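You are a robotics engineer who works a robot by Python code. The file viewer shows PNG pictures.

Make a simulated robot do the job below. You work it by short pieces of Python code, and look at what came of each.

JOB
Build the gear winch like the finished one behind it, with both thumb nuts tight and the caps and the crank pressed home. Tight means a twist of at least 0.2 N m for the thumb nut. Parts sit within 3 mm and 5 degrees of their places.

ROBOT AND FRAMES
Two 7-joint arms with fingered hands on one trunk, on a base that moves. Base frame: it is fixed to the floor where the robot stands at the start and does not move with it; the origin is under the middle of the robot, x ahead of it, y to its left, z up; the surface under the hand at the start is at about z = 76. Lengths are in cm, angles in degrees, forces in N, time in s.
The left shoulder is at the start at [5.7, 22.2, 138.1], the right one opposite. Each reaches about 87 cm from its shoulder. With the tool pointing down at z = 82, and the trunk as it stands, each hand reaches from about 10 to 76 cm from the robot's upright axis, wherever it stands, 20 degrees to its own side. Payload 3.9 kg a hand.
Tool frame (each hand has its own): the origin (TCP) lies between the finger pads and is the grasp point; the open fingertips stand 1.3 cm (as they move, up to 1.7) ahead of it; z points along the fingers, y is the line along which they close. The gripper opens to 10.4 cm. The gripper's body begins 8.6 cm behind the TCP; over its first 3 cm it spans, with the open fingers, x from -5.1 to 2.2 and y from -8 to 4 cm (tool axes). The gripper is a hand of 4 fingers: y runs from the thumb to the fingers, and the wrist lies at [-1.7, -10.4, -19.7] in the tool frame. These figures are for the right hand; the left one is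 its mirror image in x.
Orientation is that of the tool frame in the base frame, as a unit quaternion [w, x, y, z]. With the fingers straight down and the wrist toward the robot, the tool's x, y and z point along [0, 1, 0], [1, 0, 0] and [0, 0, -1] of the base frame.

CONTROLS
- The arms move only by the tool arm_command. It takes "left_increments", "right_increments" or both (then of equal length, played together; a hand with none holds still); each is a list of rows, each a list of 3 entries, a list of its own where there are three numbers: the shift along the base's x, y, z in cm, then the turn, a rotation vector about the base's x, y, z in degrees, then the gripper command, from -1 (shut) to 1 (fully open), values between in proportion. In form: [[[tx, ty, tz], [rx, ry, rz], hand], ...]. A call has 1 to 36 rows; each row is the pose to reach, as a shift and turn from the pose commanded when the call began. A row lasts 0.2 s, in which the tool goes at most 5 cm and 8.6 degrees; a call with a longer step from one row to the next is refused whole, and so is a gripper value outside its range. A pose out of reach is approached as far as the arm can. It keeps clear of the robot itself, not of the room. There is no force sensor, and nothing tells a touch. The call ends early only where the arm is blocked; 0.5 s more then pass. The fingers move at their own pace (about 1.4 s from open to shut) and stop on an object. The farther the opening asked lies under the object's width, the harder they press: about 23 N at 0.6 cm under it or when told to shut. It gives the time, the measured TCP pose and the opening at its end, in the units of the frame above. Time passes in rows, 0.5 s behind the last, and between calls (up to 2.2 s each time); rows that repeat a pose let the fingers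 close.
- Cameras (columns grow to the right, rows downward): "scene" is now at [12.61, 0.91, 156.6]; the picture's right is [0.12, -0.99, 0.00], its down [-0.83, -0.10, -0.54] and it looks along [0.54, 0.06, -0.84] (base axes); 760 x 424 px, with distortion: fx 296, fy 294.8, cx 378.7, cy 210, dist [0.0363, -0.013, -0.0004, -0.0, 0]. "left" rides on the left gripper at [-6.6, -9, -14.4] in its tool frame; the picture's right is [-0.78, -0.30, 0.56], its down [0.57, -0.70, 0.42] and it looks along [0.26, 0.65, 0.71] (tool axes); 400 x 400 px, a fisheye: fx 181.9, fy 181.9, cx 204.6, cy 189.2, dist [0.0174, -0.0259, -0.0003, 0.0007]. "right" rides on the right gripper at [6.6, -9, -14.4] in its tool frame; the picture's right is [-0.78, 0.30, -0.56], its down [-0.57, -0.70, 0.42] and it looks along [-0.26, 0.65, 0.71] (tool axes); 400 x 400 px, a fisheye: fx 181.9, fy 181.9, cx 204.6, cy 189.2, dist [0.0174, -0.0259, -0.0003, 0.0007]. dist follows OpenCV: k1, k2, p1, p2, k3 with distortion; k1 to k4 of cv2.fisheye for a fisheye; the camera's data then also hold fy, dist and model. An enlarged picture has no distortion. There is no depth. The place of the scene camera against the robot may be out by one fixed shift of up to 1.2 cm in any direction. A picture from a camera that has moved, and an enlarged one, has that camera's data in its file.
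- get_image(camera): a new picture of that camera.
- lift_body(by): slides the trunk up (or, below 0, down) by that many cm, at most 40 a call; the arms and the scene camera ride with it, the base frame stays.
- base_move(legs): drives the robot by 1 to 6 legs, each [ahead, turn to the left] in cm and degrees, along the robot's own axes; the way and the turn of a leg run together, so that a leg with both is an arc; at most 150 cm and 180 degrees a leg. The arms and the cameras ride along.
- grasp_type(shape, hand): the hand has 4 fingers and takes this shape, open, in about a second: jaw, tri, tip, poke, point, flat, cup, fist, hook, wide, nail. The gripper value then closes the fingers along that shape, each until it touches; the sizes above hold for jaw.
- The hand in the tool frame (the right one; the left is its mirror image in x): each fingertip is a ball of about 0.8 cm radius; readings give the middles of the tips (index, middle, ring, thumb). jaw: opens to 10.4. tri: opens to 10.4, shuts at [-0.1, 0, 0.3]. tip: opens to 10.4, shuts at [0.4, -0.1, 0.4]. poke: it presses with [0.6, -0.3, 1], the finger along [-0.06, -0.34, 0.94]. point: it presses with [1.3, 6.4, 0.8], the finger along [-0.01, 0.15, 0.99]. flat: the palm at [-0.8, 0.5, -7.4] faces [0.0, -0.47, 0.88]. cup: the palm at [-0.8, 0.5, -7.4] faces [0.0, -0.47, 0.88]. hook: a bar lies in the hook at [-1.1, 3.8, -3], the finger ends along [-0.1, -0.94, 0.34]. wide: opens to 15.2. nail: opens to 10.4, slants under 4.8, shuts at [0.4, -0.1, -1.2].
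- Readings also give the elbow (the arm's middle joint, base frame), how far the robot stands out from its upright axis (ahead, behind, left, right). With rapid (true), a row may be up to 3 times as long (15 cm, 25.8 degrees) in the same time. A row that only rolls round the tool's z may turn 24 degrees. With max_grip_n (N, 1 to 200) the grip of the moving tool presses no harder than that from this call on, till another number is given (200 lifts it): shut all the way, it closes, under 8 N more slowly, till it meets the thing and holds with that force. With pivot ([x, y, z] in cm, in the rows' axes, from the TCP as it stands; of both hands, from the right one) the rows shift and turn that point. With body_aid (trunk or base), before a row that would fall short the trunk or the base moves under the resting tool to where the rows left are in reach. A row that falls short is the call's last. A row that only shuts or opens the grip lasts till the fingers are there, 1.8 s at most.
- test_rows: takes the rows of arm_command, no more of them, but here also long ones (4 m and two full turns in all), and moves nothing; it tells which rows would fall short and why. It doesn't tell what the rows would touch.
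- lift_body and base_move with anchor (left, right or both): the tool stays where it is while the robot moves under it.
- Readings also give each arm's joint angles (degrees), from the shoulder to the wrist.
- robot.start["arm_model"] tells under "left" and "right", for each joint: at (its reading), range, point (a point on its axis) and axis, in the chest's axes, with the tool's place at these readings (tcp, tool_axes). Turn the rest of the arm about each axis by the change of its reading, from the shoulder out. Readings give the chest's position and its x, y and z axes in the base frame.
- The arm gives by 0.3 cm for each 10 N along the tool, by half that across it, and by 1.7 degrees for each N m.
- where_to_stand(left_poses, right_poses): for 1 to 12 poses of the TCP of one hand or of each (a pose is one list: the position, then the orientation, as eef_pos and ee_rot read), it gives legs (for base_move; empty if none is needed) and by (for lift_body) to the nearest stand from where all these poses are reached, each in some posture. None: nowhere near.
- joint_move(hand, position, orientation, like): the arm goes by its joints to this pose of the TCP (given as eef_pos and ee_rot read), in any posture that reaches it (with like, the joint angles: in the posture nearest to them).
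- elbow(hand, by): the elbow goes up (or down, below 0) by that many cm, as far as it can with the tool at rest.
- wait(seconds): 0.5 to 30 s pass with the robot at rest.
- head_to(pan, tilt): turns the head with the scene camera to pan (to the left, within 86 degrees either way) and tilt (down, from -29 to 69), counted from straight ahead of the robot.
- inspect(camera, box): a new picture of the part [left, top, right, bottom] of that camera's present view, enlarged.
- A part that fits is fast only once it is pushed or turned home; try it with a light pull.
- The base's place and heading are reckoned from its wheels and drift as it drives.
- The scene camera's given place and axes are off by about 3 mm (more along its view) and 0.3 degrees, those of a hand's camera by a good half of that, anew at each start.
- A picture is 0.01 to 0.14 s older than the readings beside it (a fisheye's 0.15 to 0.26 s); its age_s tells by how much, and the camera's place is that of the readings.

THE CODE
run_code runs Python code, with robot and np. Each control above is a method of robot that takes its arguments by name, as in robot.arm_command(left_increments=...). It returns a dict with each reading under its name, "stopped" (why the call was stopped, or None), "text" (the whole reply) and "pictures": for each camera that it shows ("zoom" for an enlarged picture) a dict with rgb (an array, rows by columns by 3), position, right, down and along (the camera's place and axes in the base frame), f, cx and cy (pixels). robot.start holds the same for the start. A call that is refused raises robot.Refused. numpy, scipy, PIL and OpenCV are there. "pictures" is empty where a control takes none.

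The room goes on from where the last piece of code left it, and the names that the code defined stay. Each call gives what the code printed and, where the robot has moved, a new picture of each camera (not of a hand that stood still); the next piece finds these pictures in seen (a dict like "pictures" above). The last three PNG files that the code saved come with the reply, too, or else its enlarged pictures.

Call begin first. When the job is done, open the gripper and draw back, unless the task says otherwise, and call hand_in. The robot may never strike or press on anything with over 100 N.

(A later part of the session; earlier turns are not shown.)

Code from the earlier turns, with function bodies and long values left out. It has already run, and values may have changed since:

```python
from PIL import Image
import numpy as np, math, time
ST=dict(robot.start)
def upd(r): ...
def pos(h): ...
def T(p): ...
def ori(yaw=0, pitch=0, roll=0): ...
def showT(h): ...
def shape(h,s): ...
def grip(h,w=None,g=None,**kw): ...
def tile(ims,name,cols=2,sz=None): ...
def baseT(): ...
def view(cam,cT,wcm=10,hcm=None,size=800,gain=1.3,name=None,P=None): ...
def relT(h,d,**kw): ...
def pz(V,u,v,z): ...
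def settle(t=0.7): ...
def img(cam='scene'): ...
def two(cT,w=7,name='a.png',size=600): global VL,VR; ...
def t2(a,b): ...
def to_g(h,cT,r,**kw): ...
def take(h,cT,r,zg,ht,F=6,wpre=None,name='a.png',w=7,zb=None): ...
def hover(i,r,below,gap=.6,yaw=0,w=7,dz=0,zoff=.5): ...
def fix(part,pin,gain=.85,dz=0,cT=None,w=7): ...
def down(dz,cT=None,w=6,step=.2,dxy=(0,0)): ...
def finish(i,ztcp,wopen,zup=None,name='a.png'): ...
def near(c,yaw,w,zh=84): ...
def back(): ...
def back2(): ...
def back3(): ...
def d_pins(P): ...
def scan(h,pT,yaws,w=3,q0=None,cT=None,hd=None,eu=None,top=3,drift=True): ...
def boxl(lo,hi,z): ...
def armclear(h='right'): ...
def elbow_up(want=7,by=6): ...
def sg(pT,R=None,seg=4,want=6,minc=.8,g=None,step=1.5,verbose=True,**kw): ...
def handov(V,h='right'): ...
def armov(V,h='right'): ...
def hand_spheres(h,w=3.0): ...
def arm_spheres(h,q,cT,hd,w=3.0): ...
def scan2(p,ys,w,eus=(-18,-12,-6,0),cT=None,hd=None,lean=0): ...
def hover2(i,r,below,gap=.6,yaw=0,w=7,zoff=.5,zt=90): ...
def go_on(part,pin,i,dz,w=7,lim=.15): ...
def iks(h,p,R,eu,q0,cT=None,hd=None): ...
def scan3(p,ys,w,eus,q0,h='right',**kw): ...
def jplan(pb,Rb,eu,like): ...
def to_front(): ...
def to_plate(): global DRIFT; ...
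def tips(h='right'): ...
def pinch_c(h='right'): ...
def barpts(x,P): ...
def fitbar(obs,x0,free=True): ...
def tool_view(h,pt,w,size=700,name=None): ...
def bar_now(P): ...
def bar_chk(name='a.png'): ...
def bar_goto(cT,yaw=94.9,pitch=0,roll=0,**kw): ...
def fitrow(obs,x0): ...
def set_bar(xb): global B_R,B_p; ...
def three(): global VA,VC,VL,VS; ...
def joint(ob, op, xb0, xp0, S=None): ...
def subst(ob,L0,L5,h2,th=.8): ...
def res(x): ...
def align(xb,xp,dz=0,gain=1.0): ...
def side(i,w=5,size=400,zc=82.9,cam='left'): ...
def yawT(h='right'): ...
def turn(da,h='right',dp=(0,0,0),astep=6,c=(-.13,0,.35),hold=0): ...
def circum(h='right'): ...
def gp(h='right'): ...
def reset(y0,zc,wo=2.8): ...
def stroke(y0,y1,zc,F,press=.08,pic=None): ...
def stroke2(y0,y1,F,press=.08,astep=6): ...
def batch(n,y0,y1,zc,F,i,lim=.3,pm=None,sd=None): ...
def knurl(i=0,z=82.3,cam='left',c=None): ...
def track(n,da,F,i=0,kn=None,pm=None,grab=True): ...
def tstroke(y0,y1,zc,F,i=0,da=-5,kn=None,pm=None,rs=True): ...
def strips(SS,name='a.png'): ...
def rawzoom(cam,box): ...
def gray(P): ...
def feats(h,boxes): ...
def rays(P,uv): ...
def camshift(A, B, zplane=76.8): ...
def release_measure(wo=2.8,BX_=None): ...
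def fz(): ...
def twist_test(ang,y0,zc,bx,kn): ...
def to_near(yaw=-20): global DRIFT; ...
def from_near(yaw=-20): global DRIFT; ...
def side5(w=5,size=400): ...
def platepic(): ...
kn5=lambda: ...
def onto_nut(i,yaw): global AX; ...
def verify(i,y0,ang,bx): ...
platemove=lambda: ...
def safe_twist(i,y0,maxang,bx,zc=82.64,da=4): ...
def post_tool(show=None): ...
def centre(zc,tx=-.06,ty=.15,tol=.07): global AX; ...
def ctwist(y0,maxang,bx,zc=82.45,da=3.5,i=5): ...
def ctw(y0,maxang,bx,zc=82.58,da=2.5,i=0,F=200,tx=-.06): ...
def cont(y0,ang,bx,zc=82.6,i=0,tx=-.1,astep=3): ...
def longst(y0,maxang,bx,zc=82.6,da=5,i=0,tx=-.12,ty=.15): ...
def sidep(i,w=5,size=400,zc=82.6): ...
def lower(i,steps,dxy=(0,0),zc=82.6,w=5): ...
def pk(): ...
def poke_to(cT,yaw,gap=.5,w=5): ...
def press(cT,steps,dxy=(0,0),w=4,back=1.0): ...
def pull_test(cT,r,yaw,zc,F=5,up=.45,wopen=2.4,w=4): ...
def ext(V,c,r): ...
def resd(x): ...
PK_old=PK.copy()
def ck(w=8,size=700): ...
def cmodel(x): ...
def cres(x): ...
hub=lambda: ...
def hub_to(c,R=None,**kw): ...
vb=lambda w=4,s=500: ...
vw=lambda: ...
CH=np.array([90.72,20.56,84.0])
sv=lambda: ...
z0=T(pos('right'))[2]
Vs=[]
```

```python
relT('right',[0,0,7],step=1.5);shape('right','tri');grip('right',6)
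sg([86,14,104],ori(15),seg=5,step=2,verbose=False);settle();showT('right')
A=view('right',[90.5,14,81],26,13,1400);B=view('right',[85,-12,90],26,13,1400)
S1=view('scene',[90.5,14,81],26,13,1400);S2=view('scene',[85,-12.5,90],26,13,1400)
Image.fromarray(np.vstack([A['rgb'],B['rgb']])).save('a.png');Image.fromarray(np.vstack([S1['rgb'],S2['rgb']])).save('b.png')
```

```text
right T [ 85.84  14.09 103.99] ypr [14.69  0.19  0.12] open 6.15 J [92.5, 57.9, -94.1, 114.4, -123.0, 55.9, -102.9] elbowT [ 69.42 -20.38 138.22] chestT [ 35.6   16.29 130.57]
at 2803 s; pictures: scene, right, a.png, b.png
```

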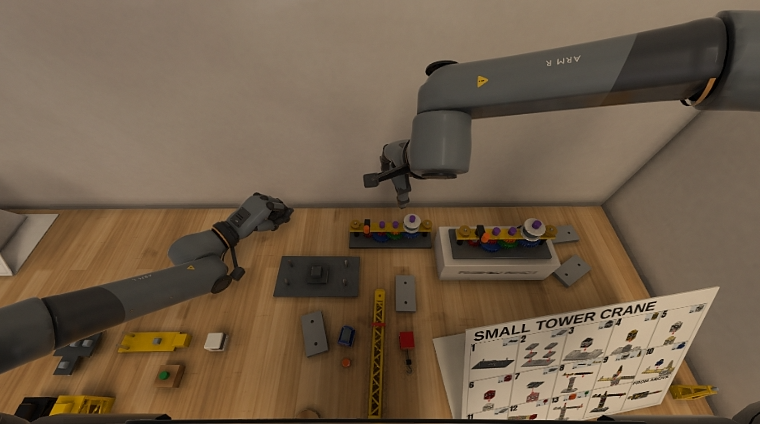

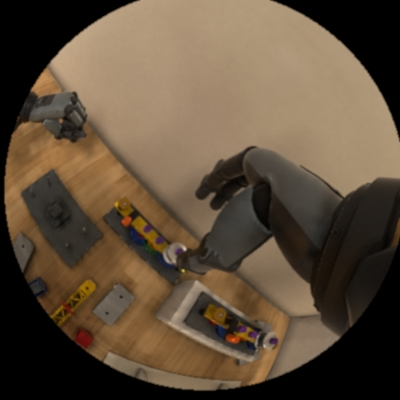

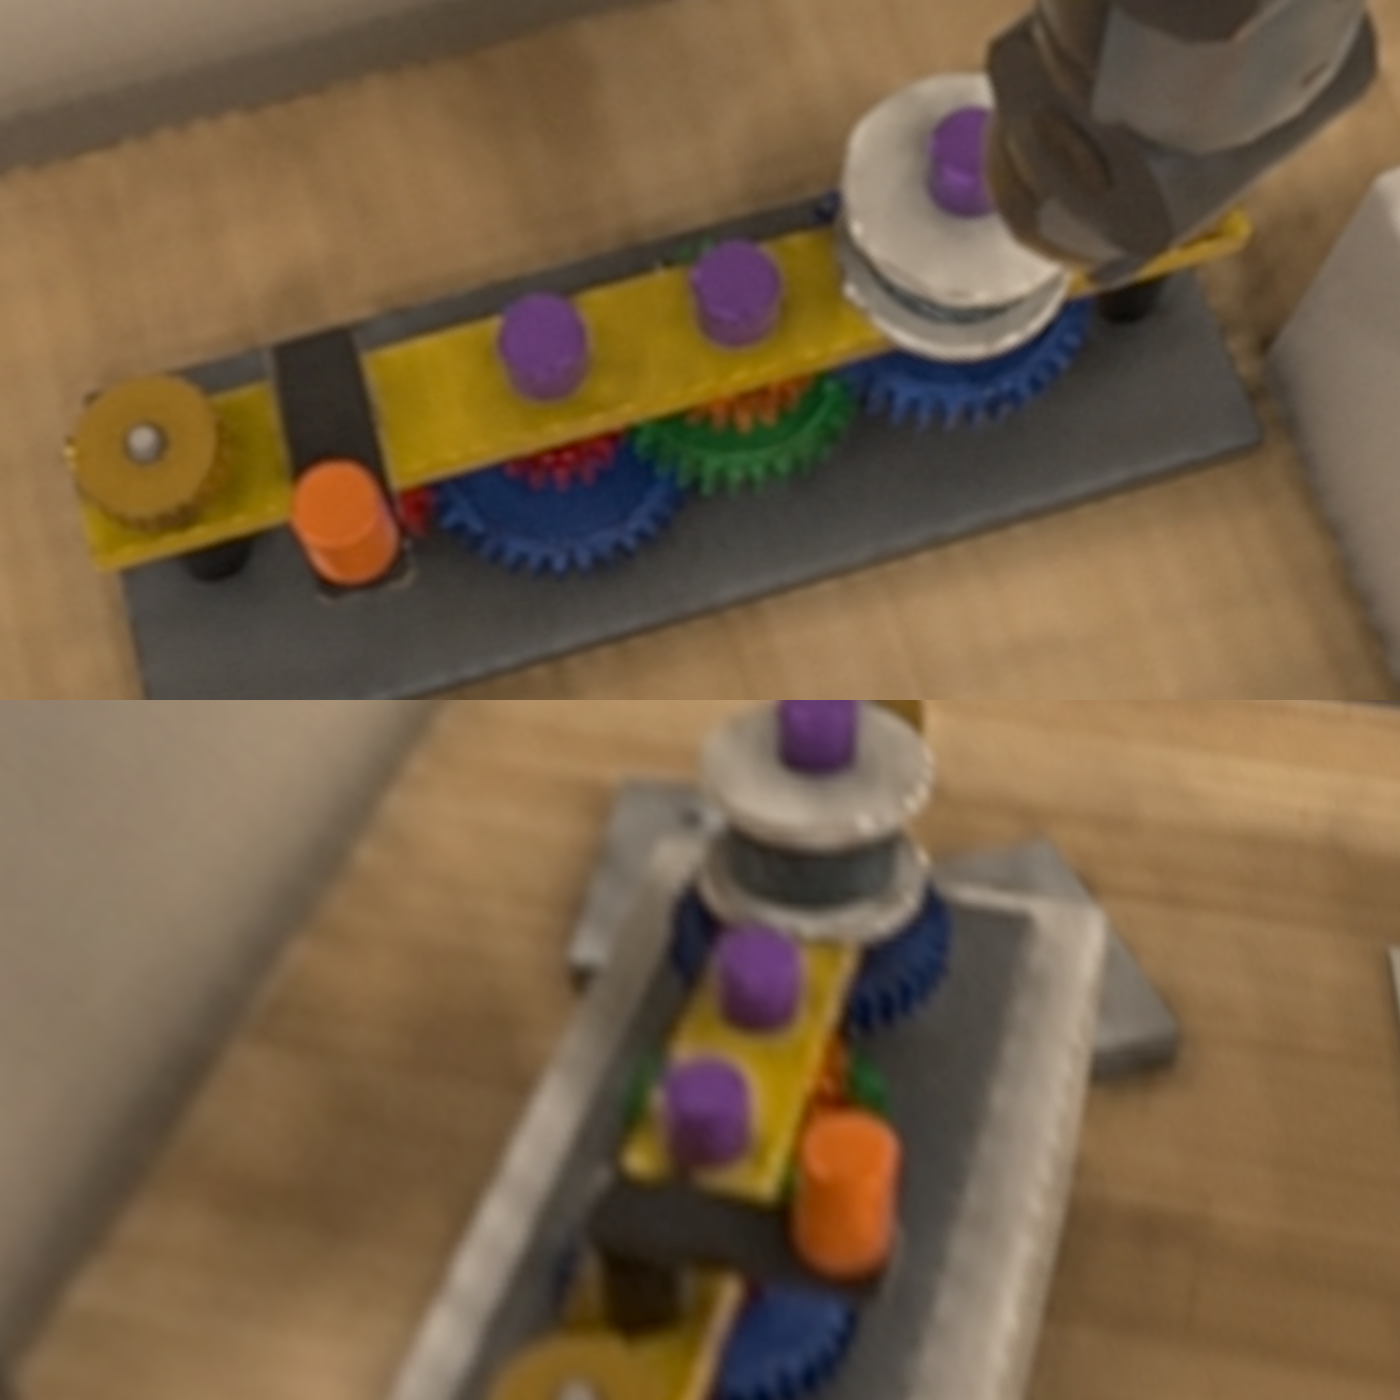

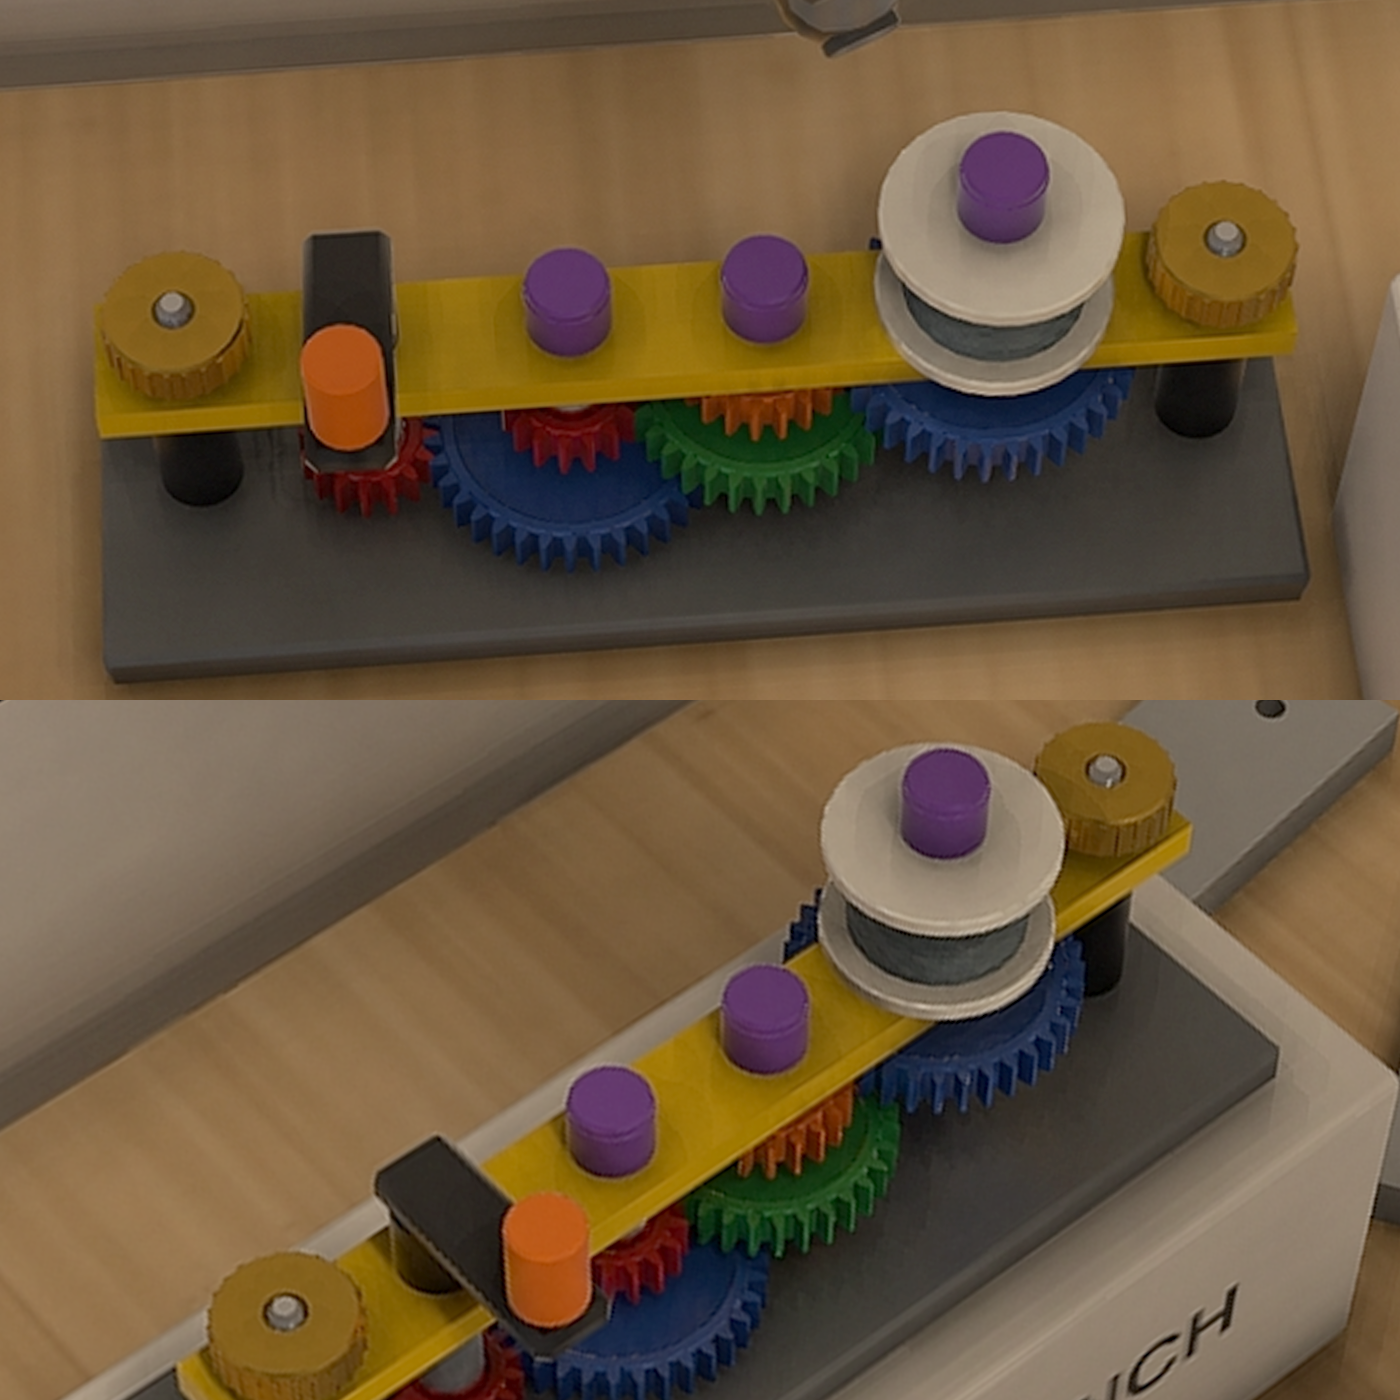

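```python
def meas(V,px,z0):
    # post tops give the frame; their distance fixes the height
    from scipy.optimize import brentq
    out={}
    a=pz(V,*px['pl'],z0);b=pz(V,*px['pr'],z0);e=(b-a)/np.linalg.norm(b-a);n=np.array([e[1],-e[0],0])
    print('span',np.linalg.norm(b-a).round(2),'front',n.round(3),a,b)
    for k in('c2','c3','c4'):
        z=brentq(lambda z:(pz(V,*px[k],z)-a)@n,z0-6,z0+6);p=pz(V,*px[k],z);print(k,'along',round((p-a)@e,2),'h',round(z-z0,2))
    rear=(np.array(px['r1'])+px['r2'])/2
    z=brentq(lambda z:(pz(V,*rear,z)-a)@n+.75,z0-6,z0+6);p=pz(V,*rear,z);print('arm rear along',round((p-a)@e,2),'h',round(z-z0,2))
    z=brentq(lambda z:(pz(V,*px['k'],z)-a)@n-3.36,z0-6,z0+8);q=pz(V,*px['k'],z);print('knob along',round((q-a)@e,2),'h',round(z-z0,2),'angle',round(math.degrees(math.atan2((q-p)@e,4.11)),1))
meas(S1,dict(pl=(174,303),pr=(1225,232),c2=(567,284),c3=(765,271),c4=(1004,165),k=(341,359),r1=(313,235),r2=(383,231)),83.15)
meas(S2,dict(pl=(286,607),pr=(1104,67),c2=(611,400),c3=(766,300),c4=(946,82),k=(546,527),r1=(380,467),r2=(438,437)),83.15+8.7)
V=view('left',[90.6,17,80.5],16,11,1200);tile([V],'a.png',1,1200)
```

```text
span 19.19 front [-1.   -0.02  0.  ] [90.74 23.52 83.15] [91.13  4.33 83.15]
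c2 along 7.12 h -0.26
c3 along 10.75 h -0.27
c4 along 14.96 h 2.7
arm rear along 3.23 h 0.78
knob along 3.12 h 3.14 angle -1.6
span 19.31 front [-1.   -0.03  0.  ] [83.9  -2.56 91.85] [ 84.41 -21.87  91.85]
c2 along 7.19 h -0.22
c3 along 10.85 h -0.29
c4 along 15.09 h 2.62
arm rear along 3.29 h 0.83
knob along 3.14 h 3.14 angle -2.1
at 2803 s; pictures: a.png
```

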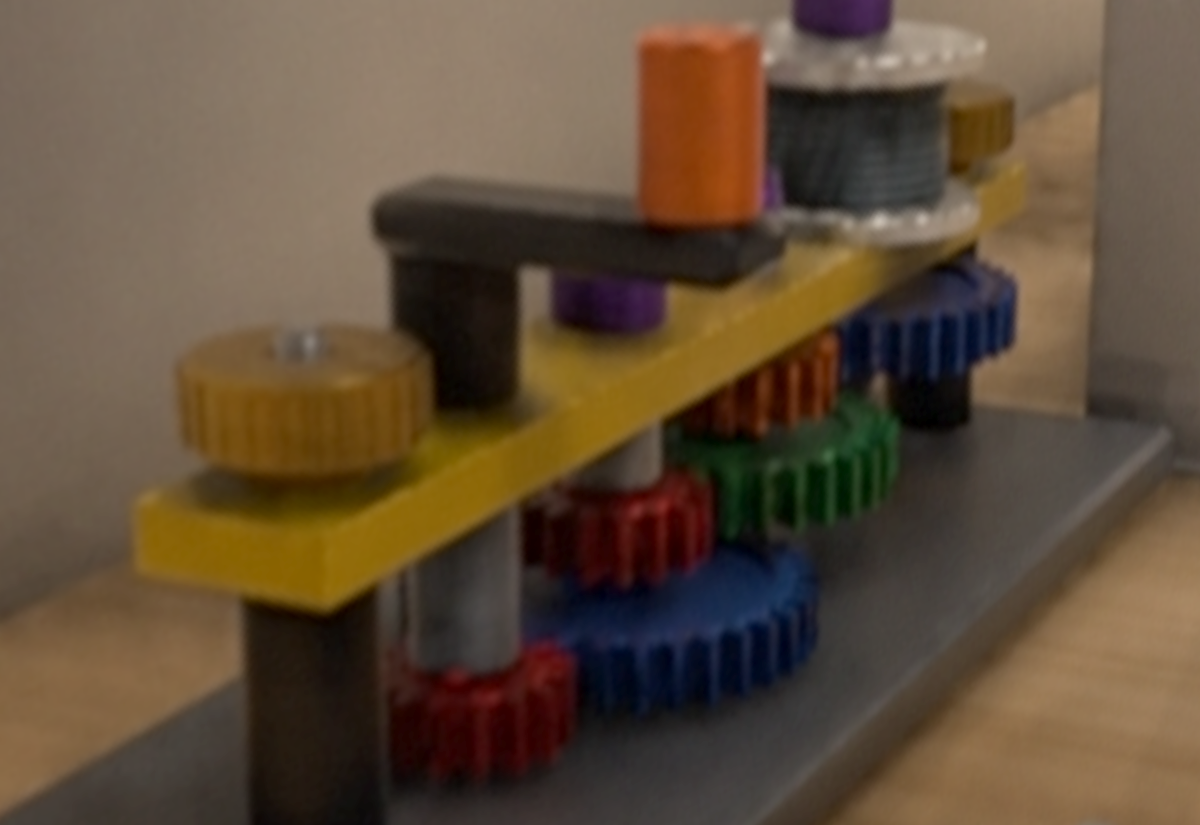

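```python
sg([86,15,104],ori(0),seg=7,step=3,verbose=False)
upd(robot.lift_body(by=8));r=upd(robot.base_move(legs=[[-25,0]]));print(r['stopped'],baseT())
shape('left','jaw');shape('right','jaw');grip('left',g=1);grip('right',g=1);upd(robot.wait(seconds=3))
showT('left');showT('right')
S=view('scene',[90.5,14,81],28,14,1400);tile([S],'a.png',1,1400)
```

```text
None [11.18 15.89  1.2 ]
left T [66.94 41.08 94.62] ypr [-38.03  45.27   0.06] open 9.6 J [19.7, 63.4, -67.6, 88.4, 53.2, 34.9, 3.4] elbowT [ 26.45  62.51 124.65] chestT [ 11.09  15.84 138.44]
right T [ 61.64  14.56 112.17] ypr [ 0.34 -0.19 -0.31] open 9.43 J [93.2, 51.5, -92.6, 111.7, -123.2, 68.0, -88.4] elbowT [ 46.32 -17.95 145.9 ] chestT [ 11.09  15.84 138.44]
at 2813 s; pictures: scene, right, left, a.png
```

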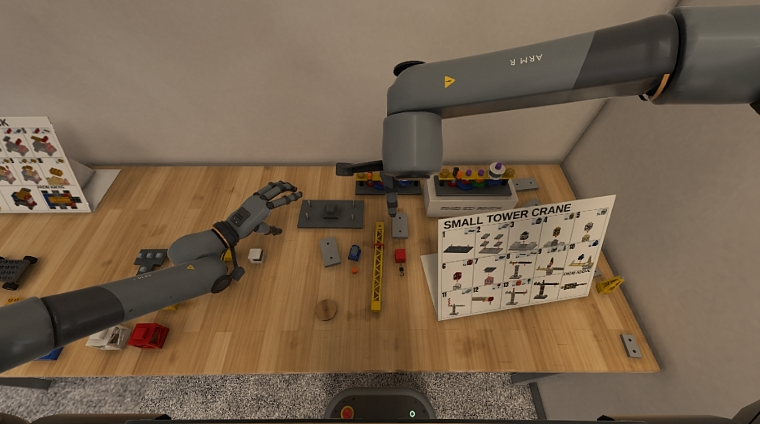

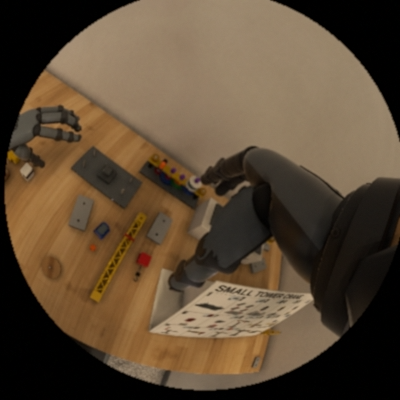

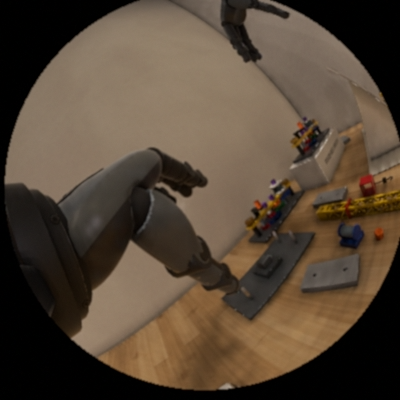

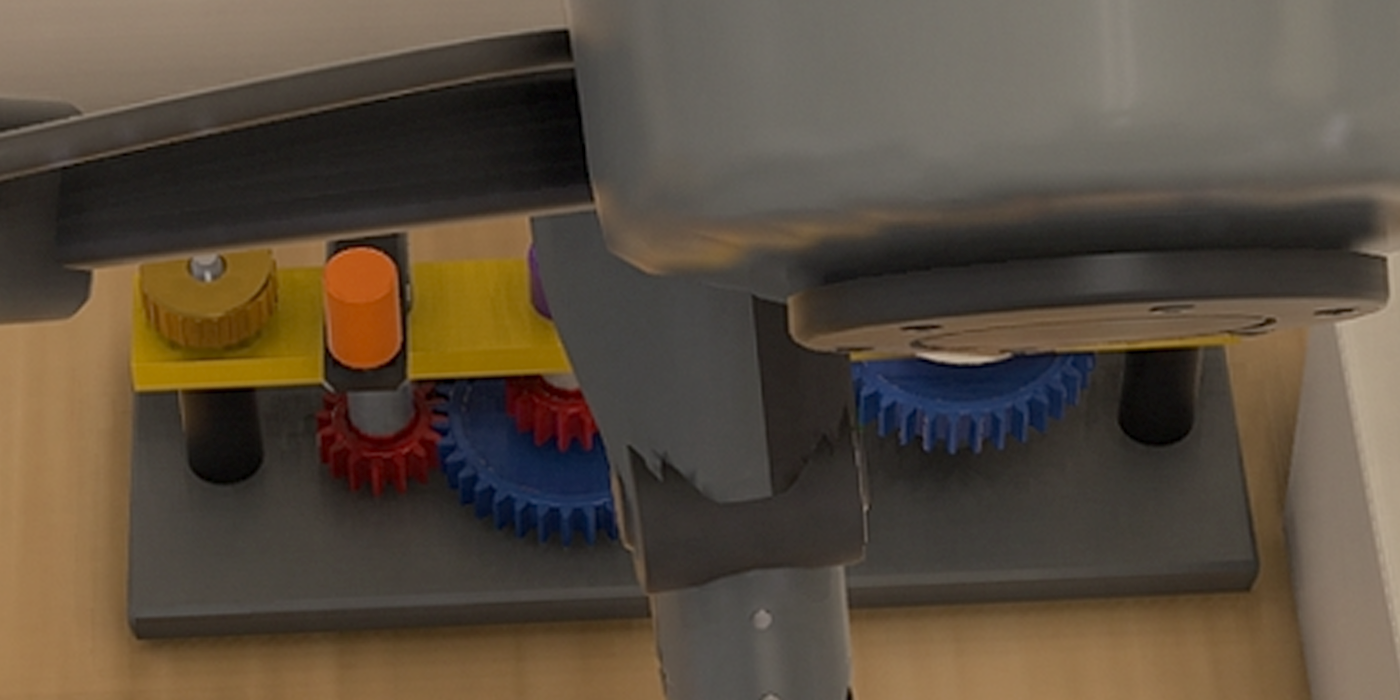

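```python
A=view('left',[90.6,14,81],24,14,900);B=view('right',[90.6,14,81],26,15,900)
tile([A,B],'a.png',2,800)
```

```text
at 2816 s; pictures: a.png
```

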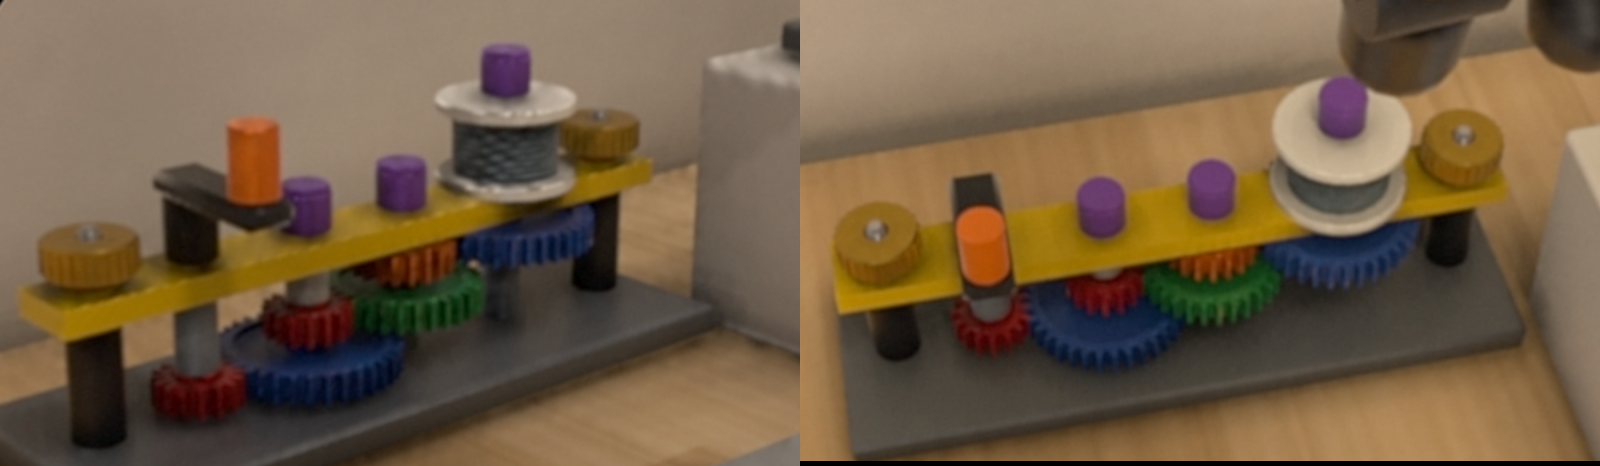

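Request:
hand_in()

```text
Handed in.
```

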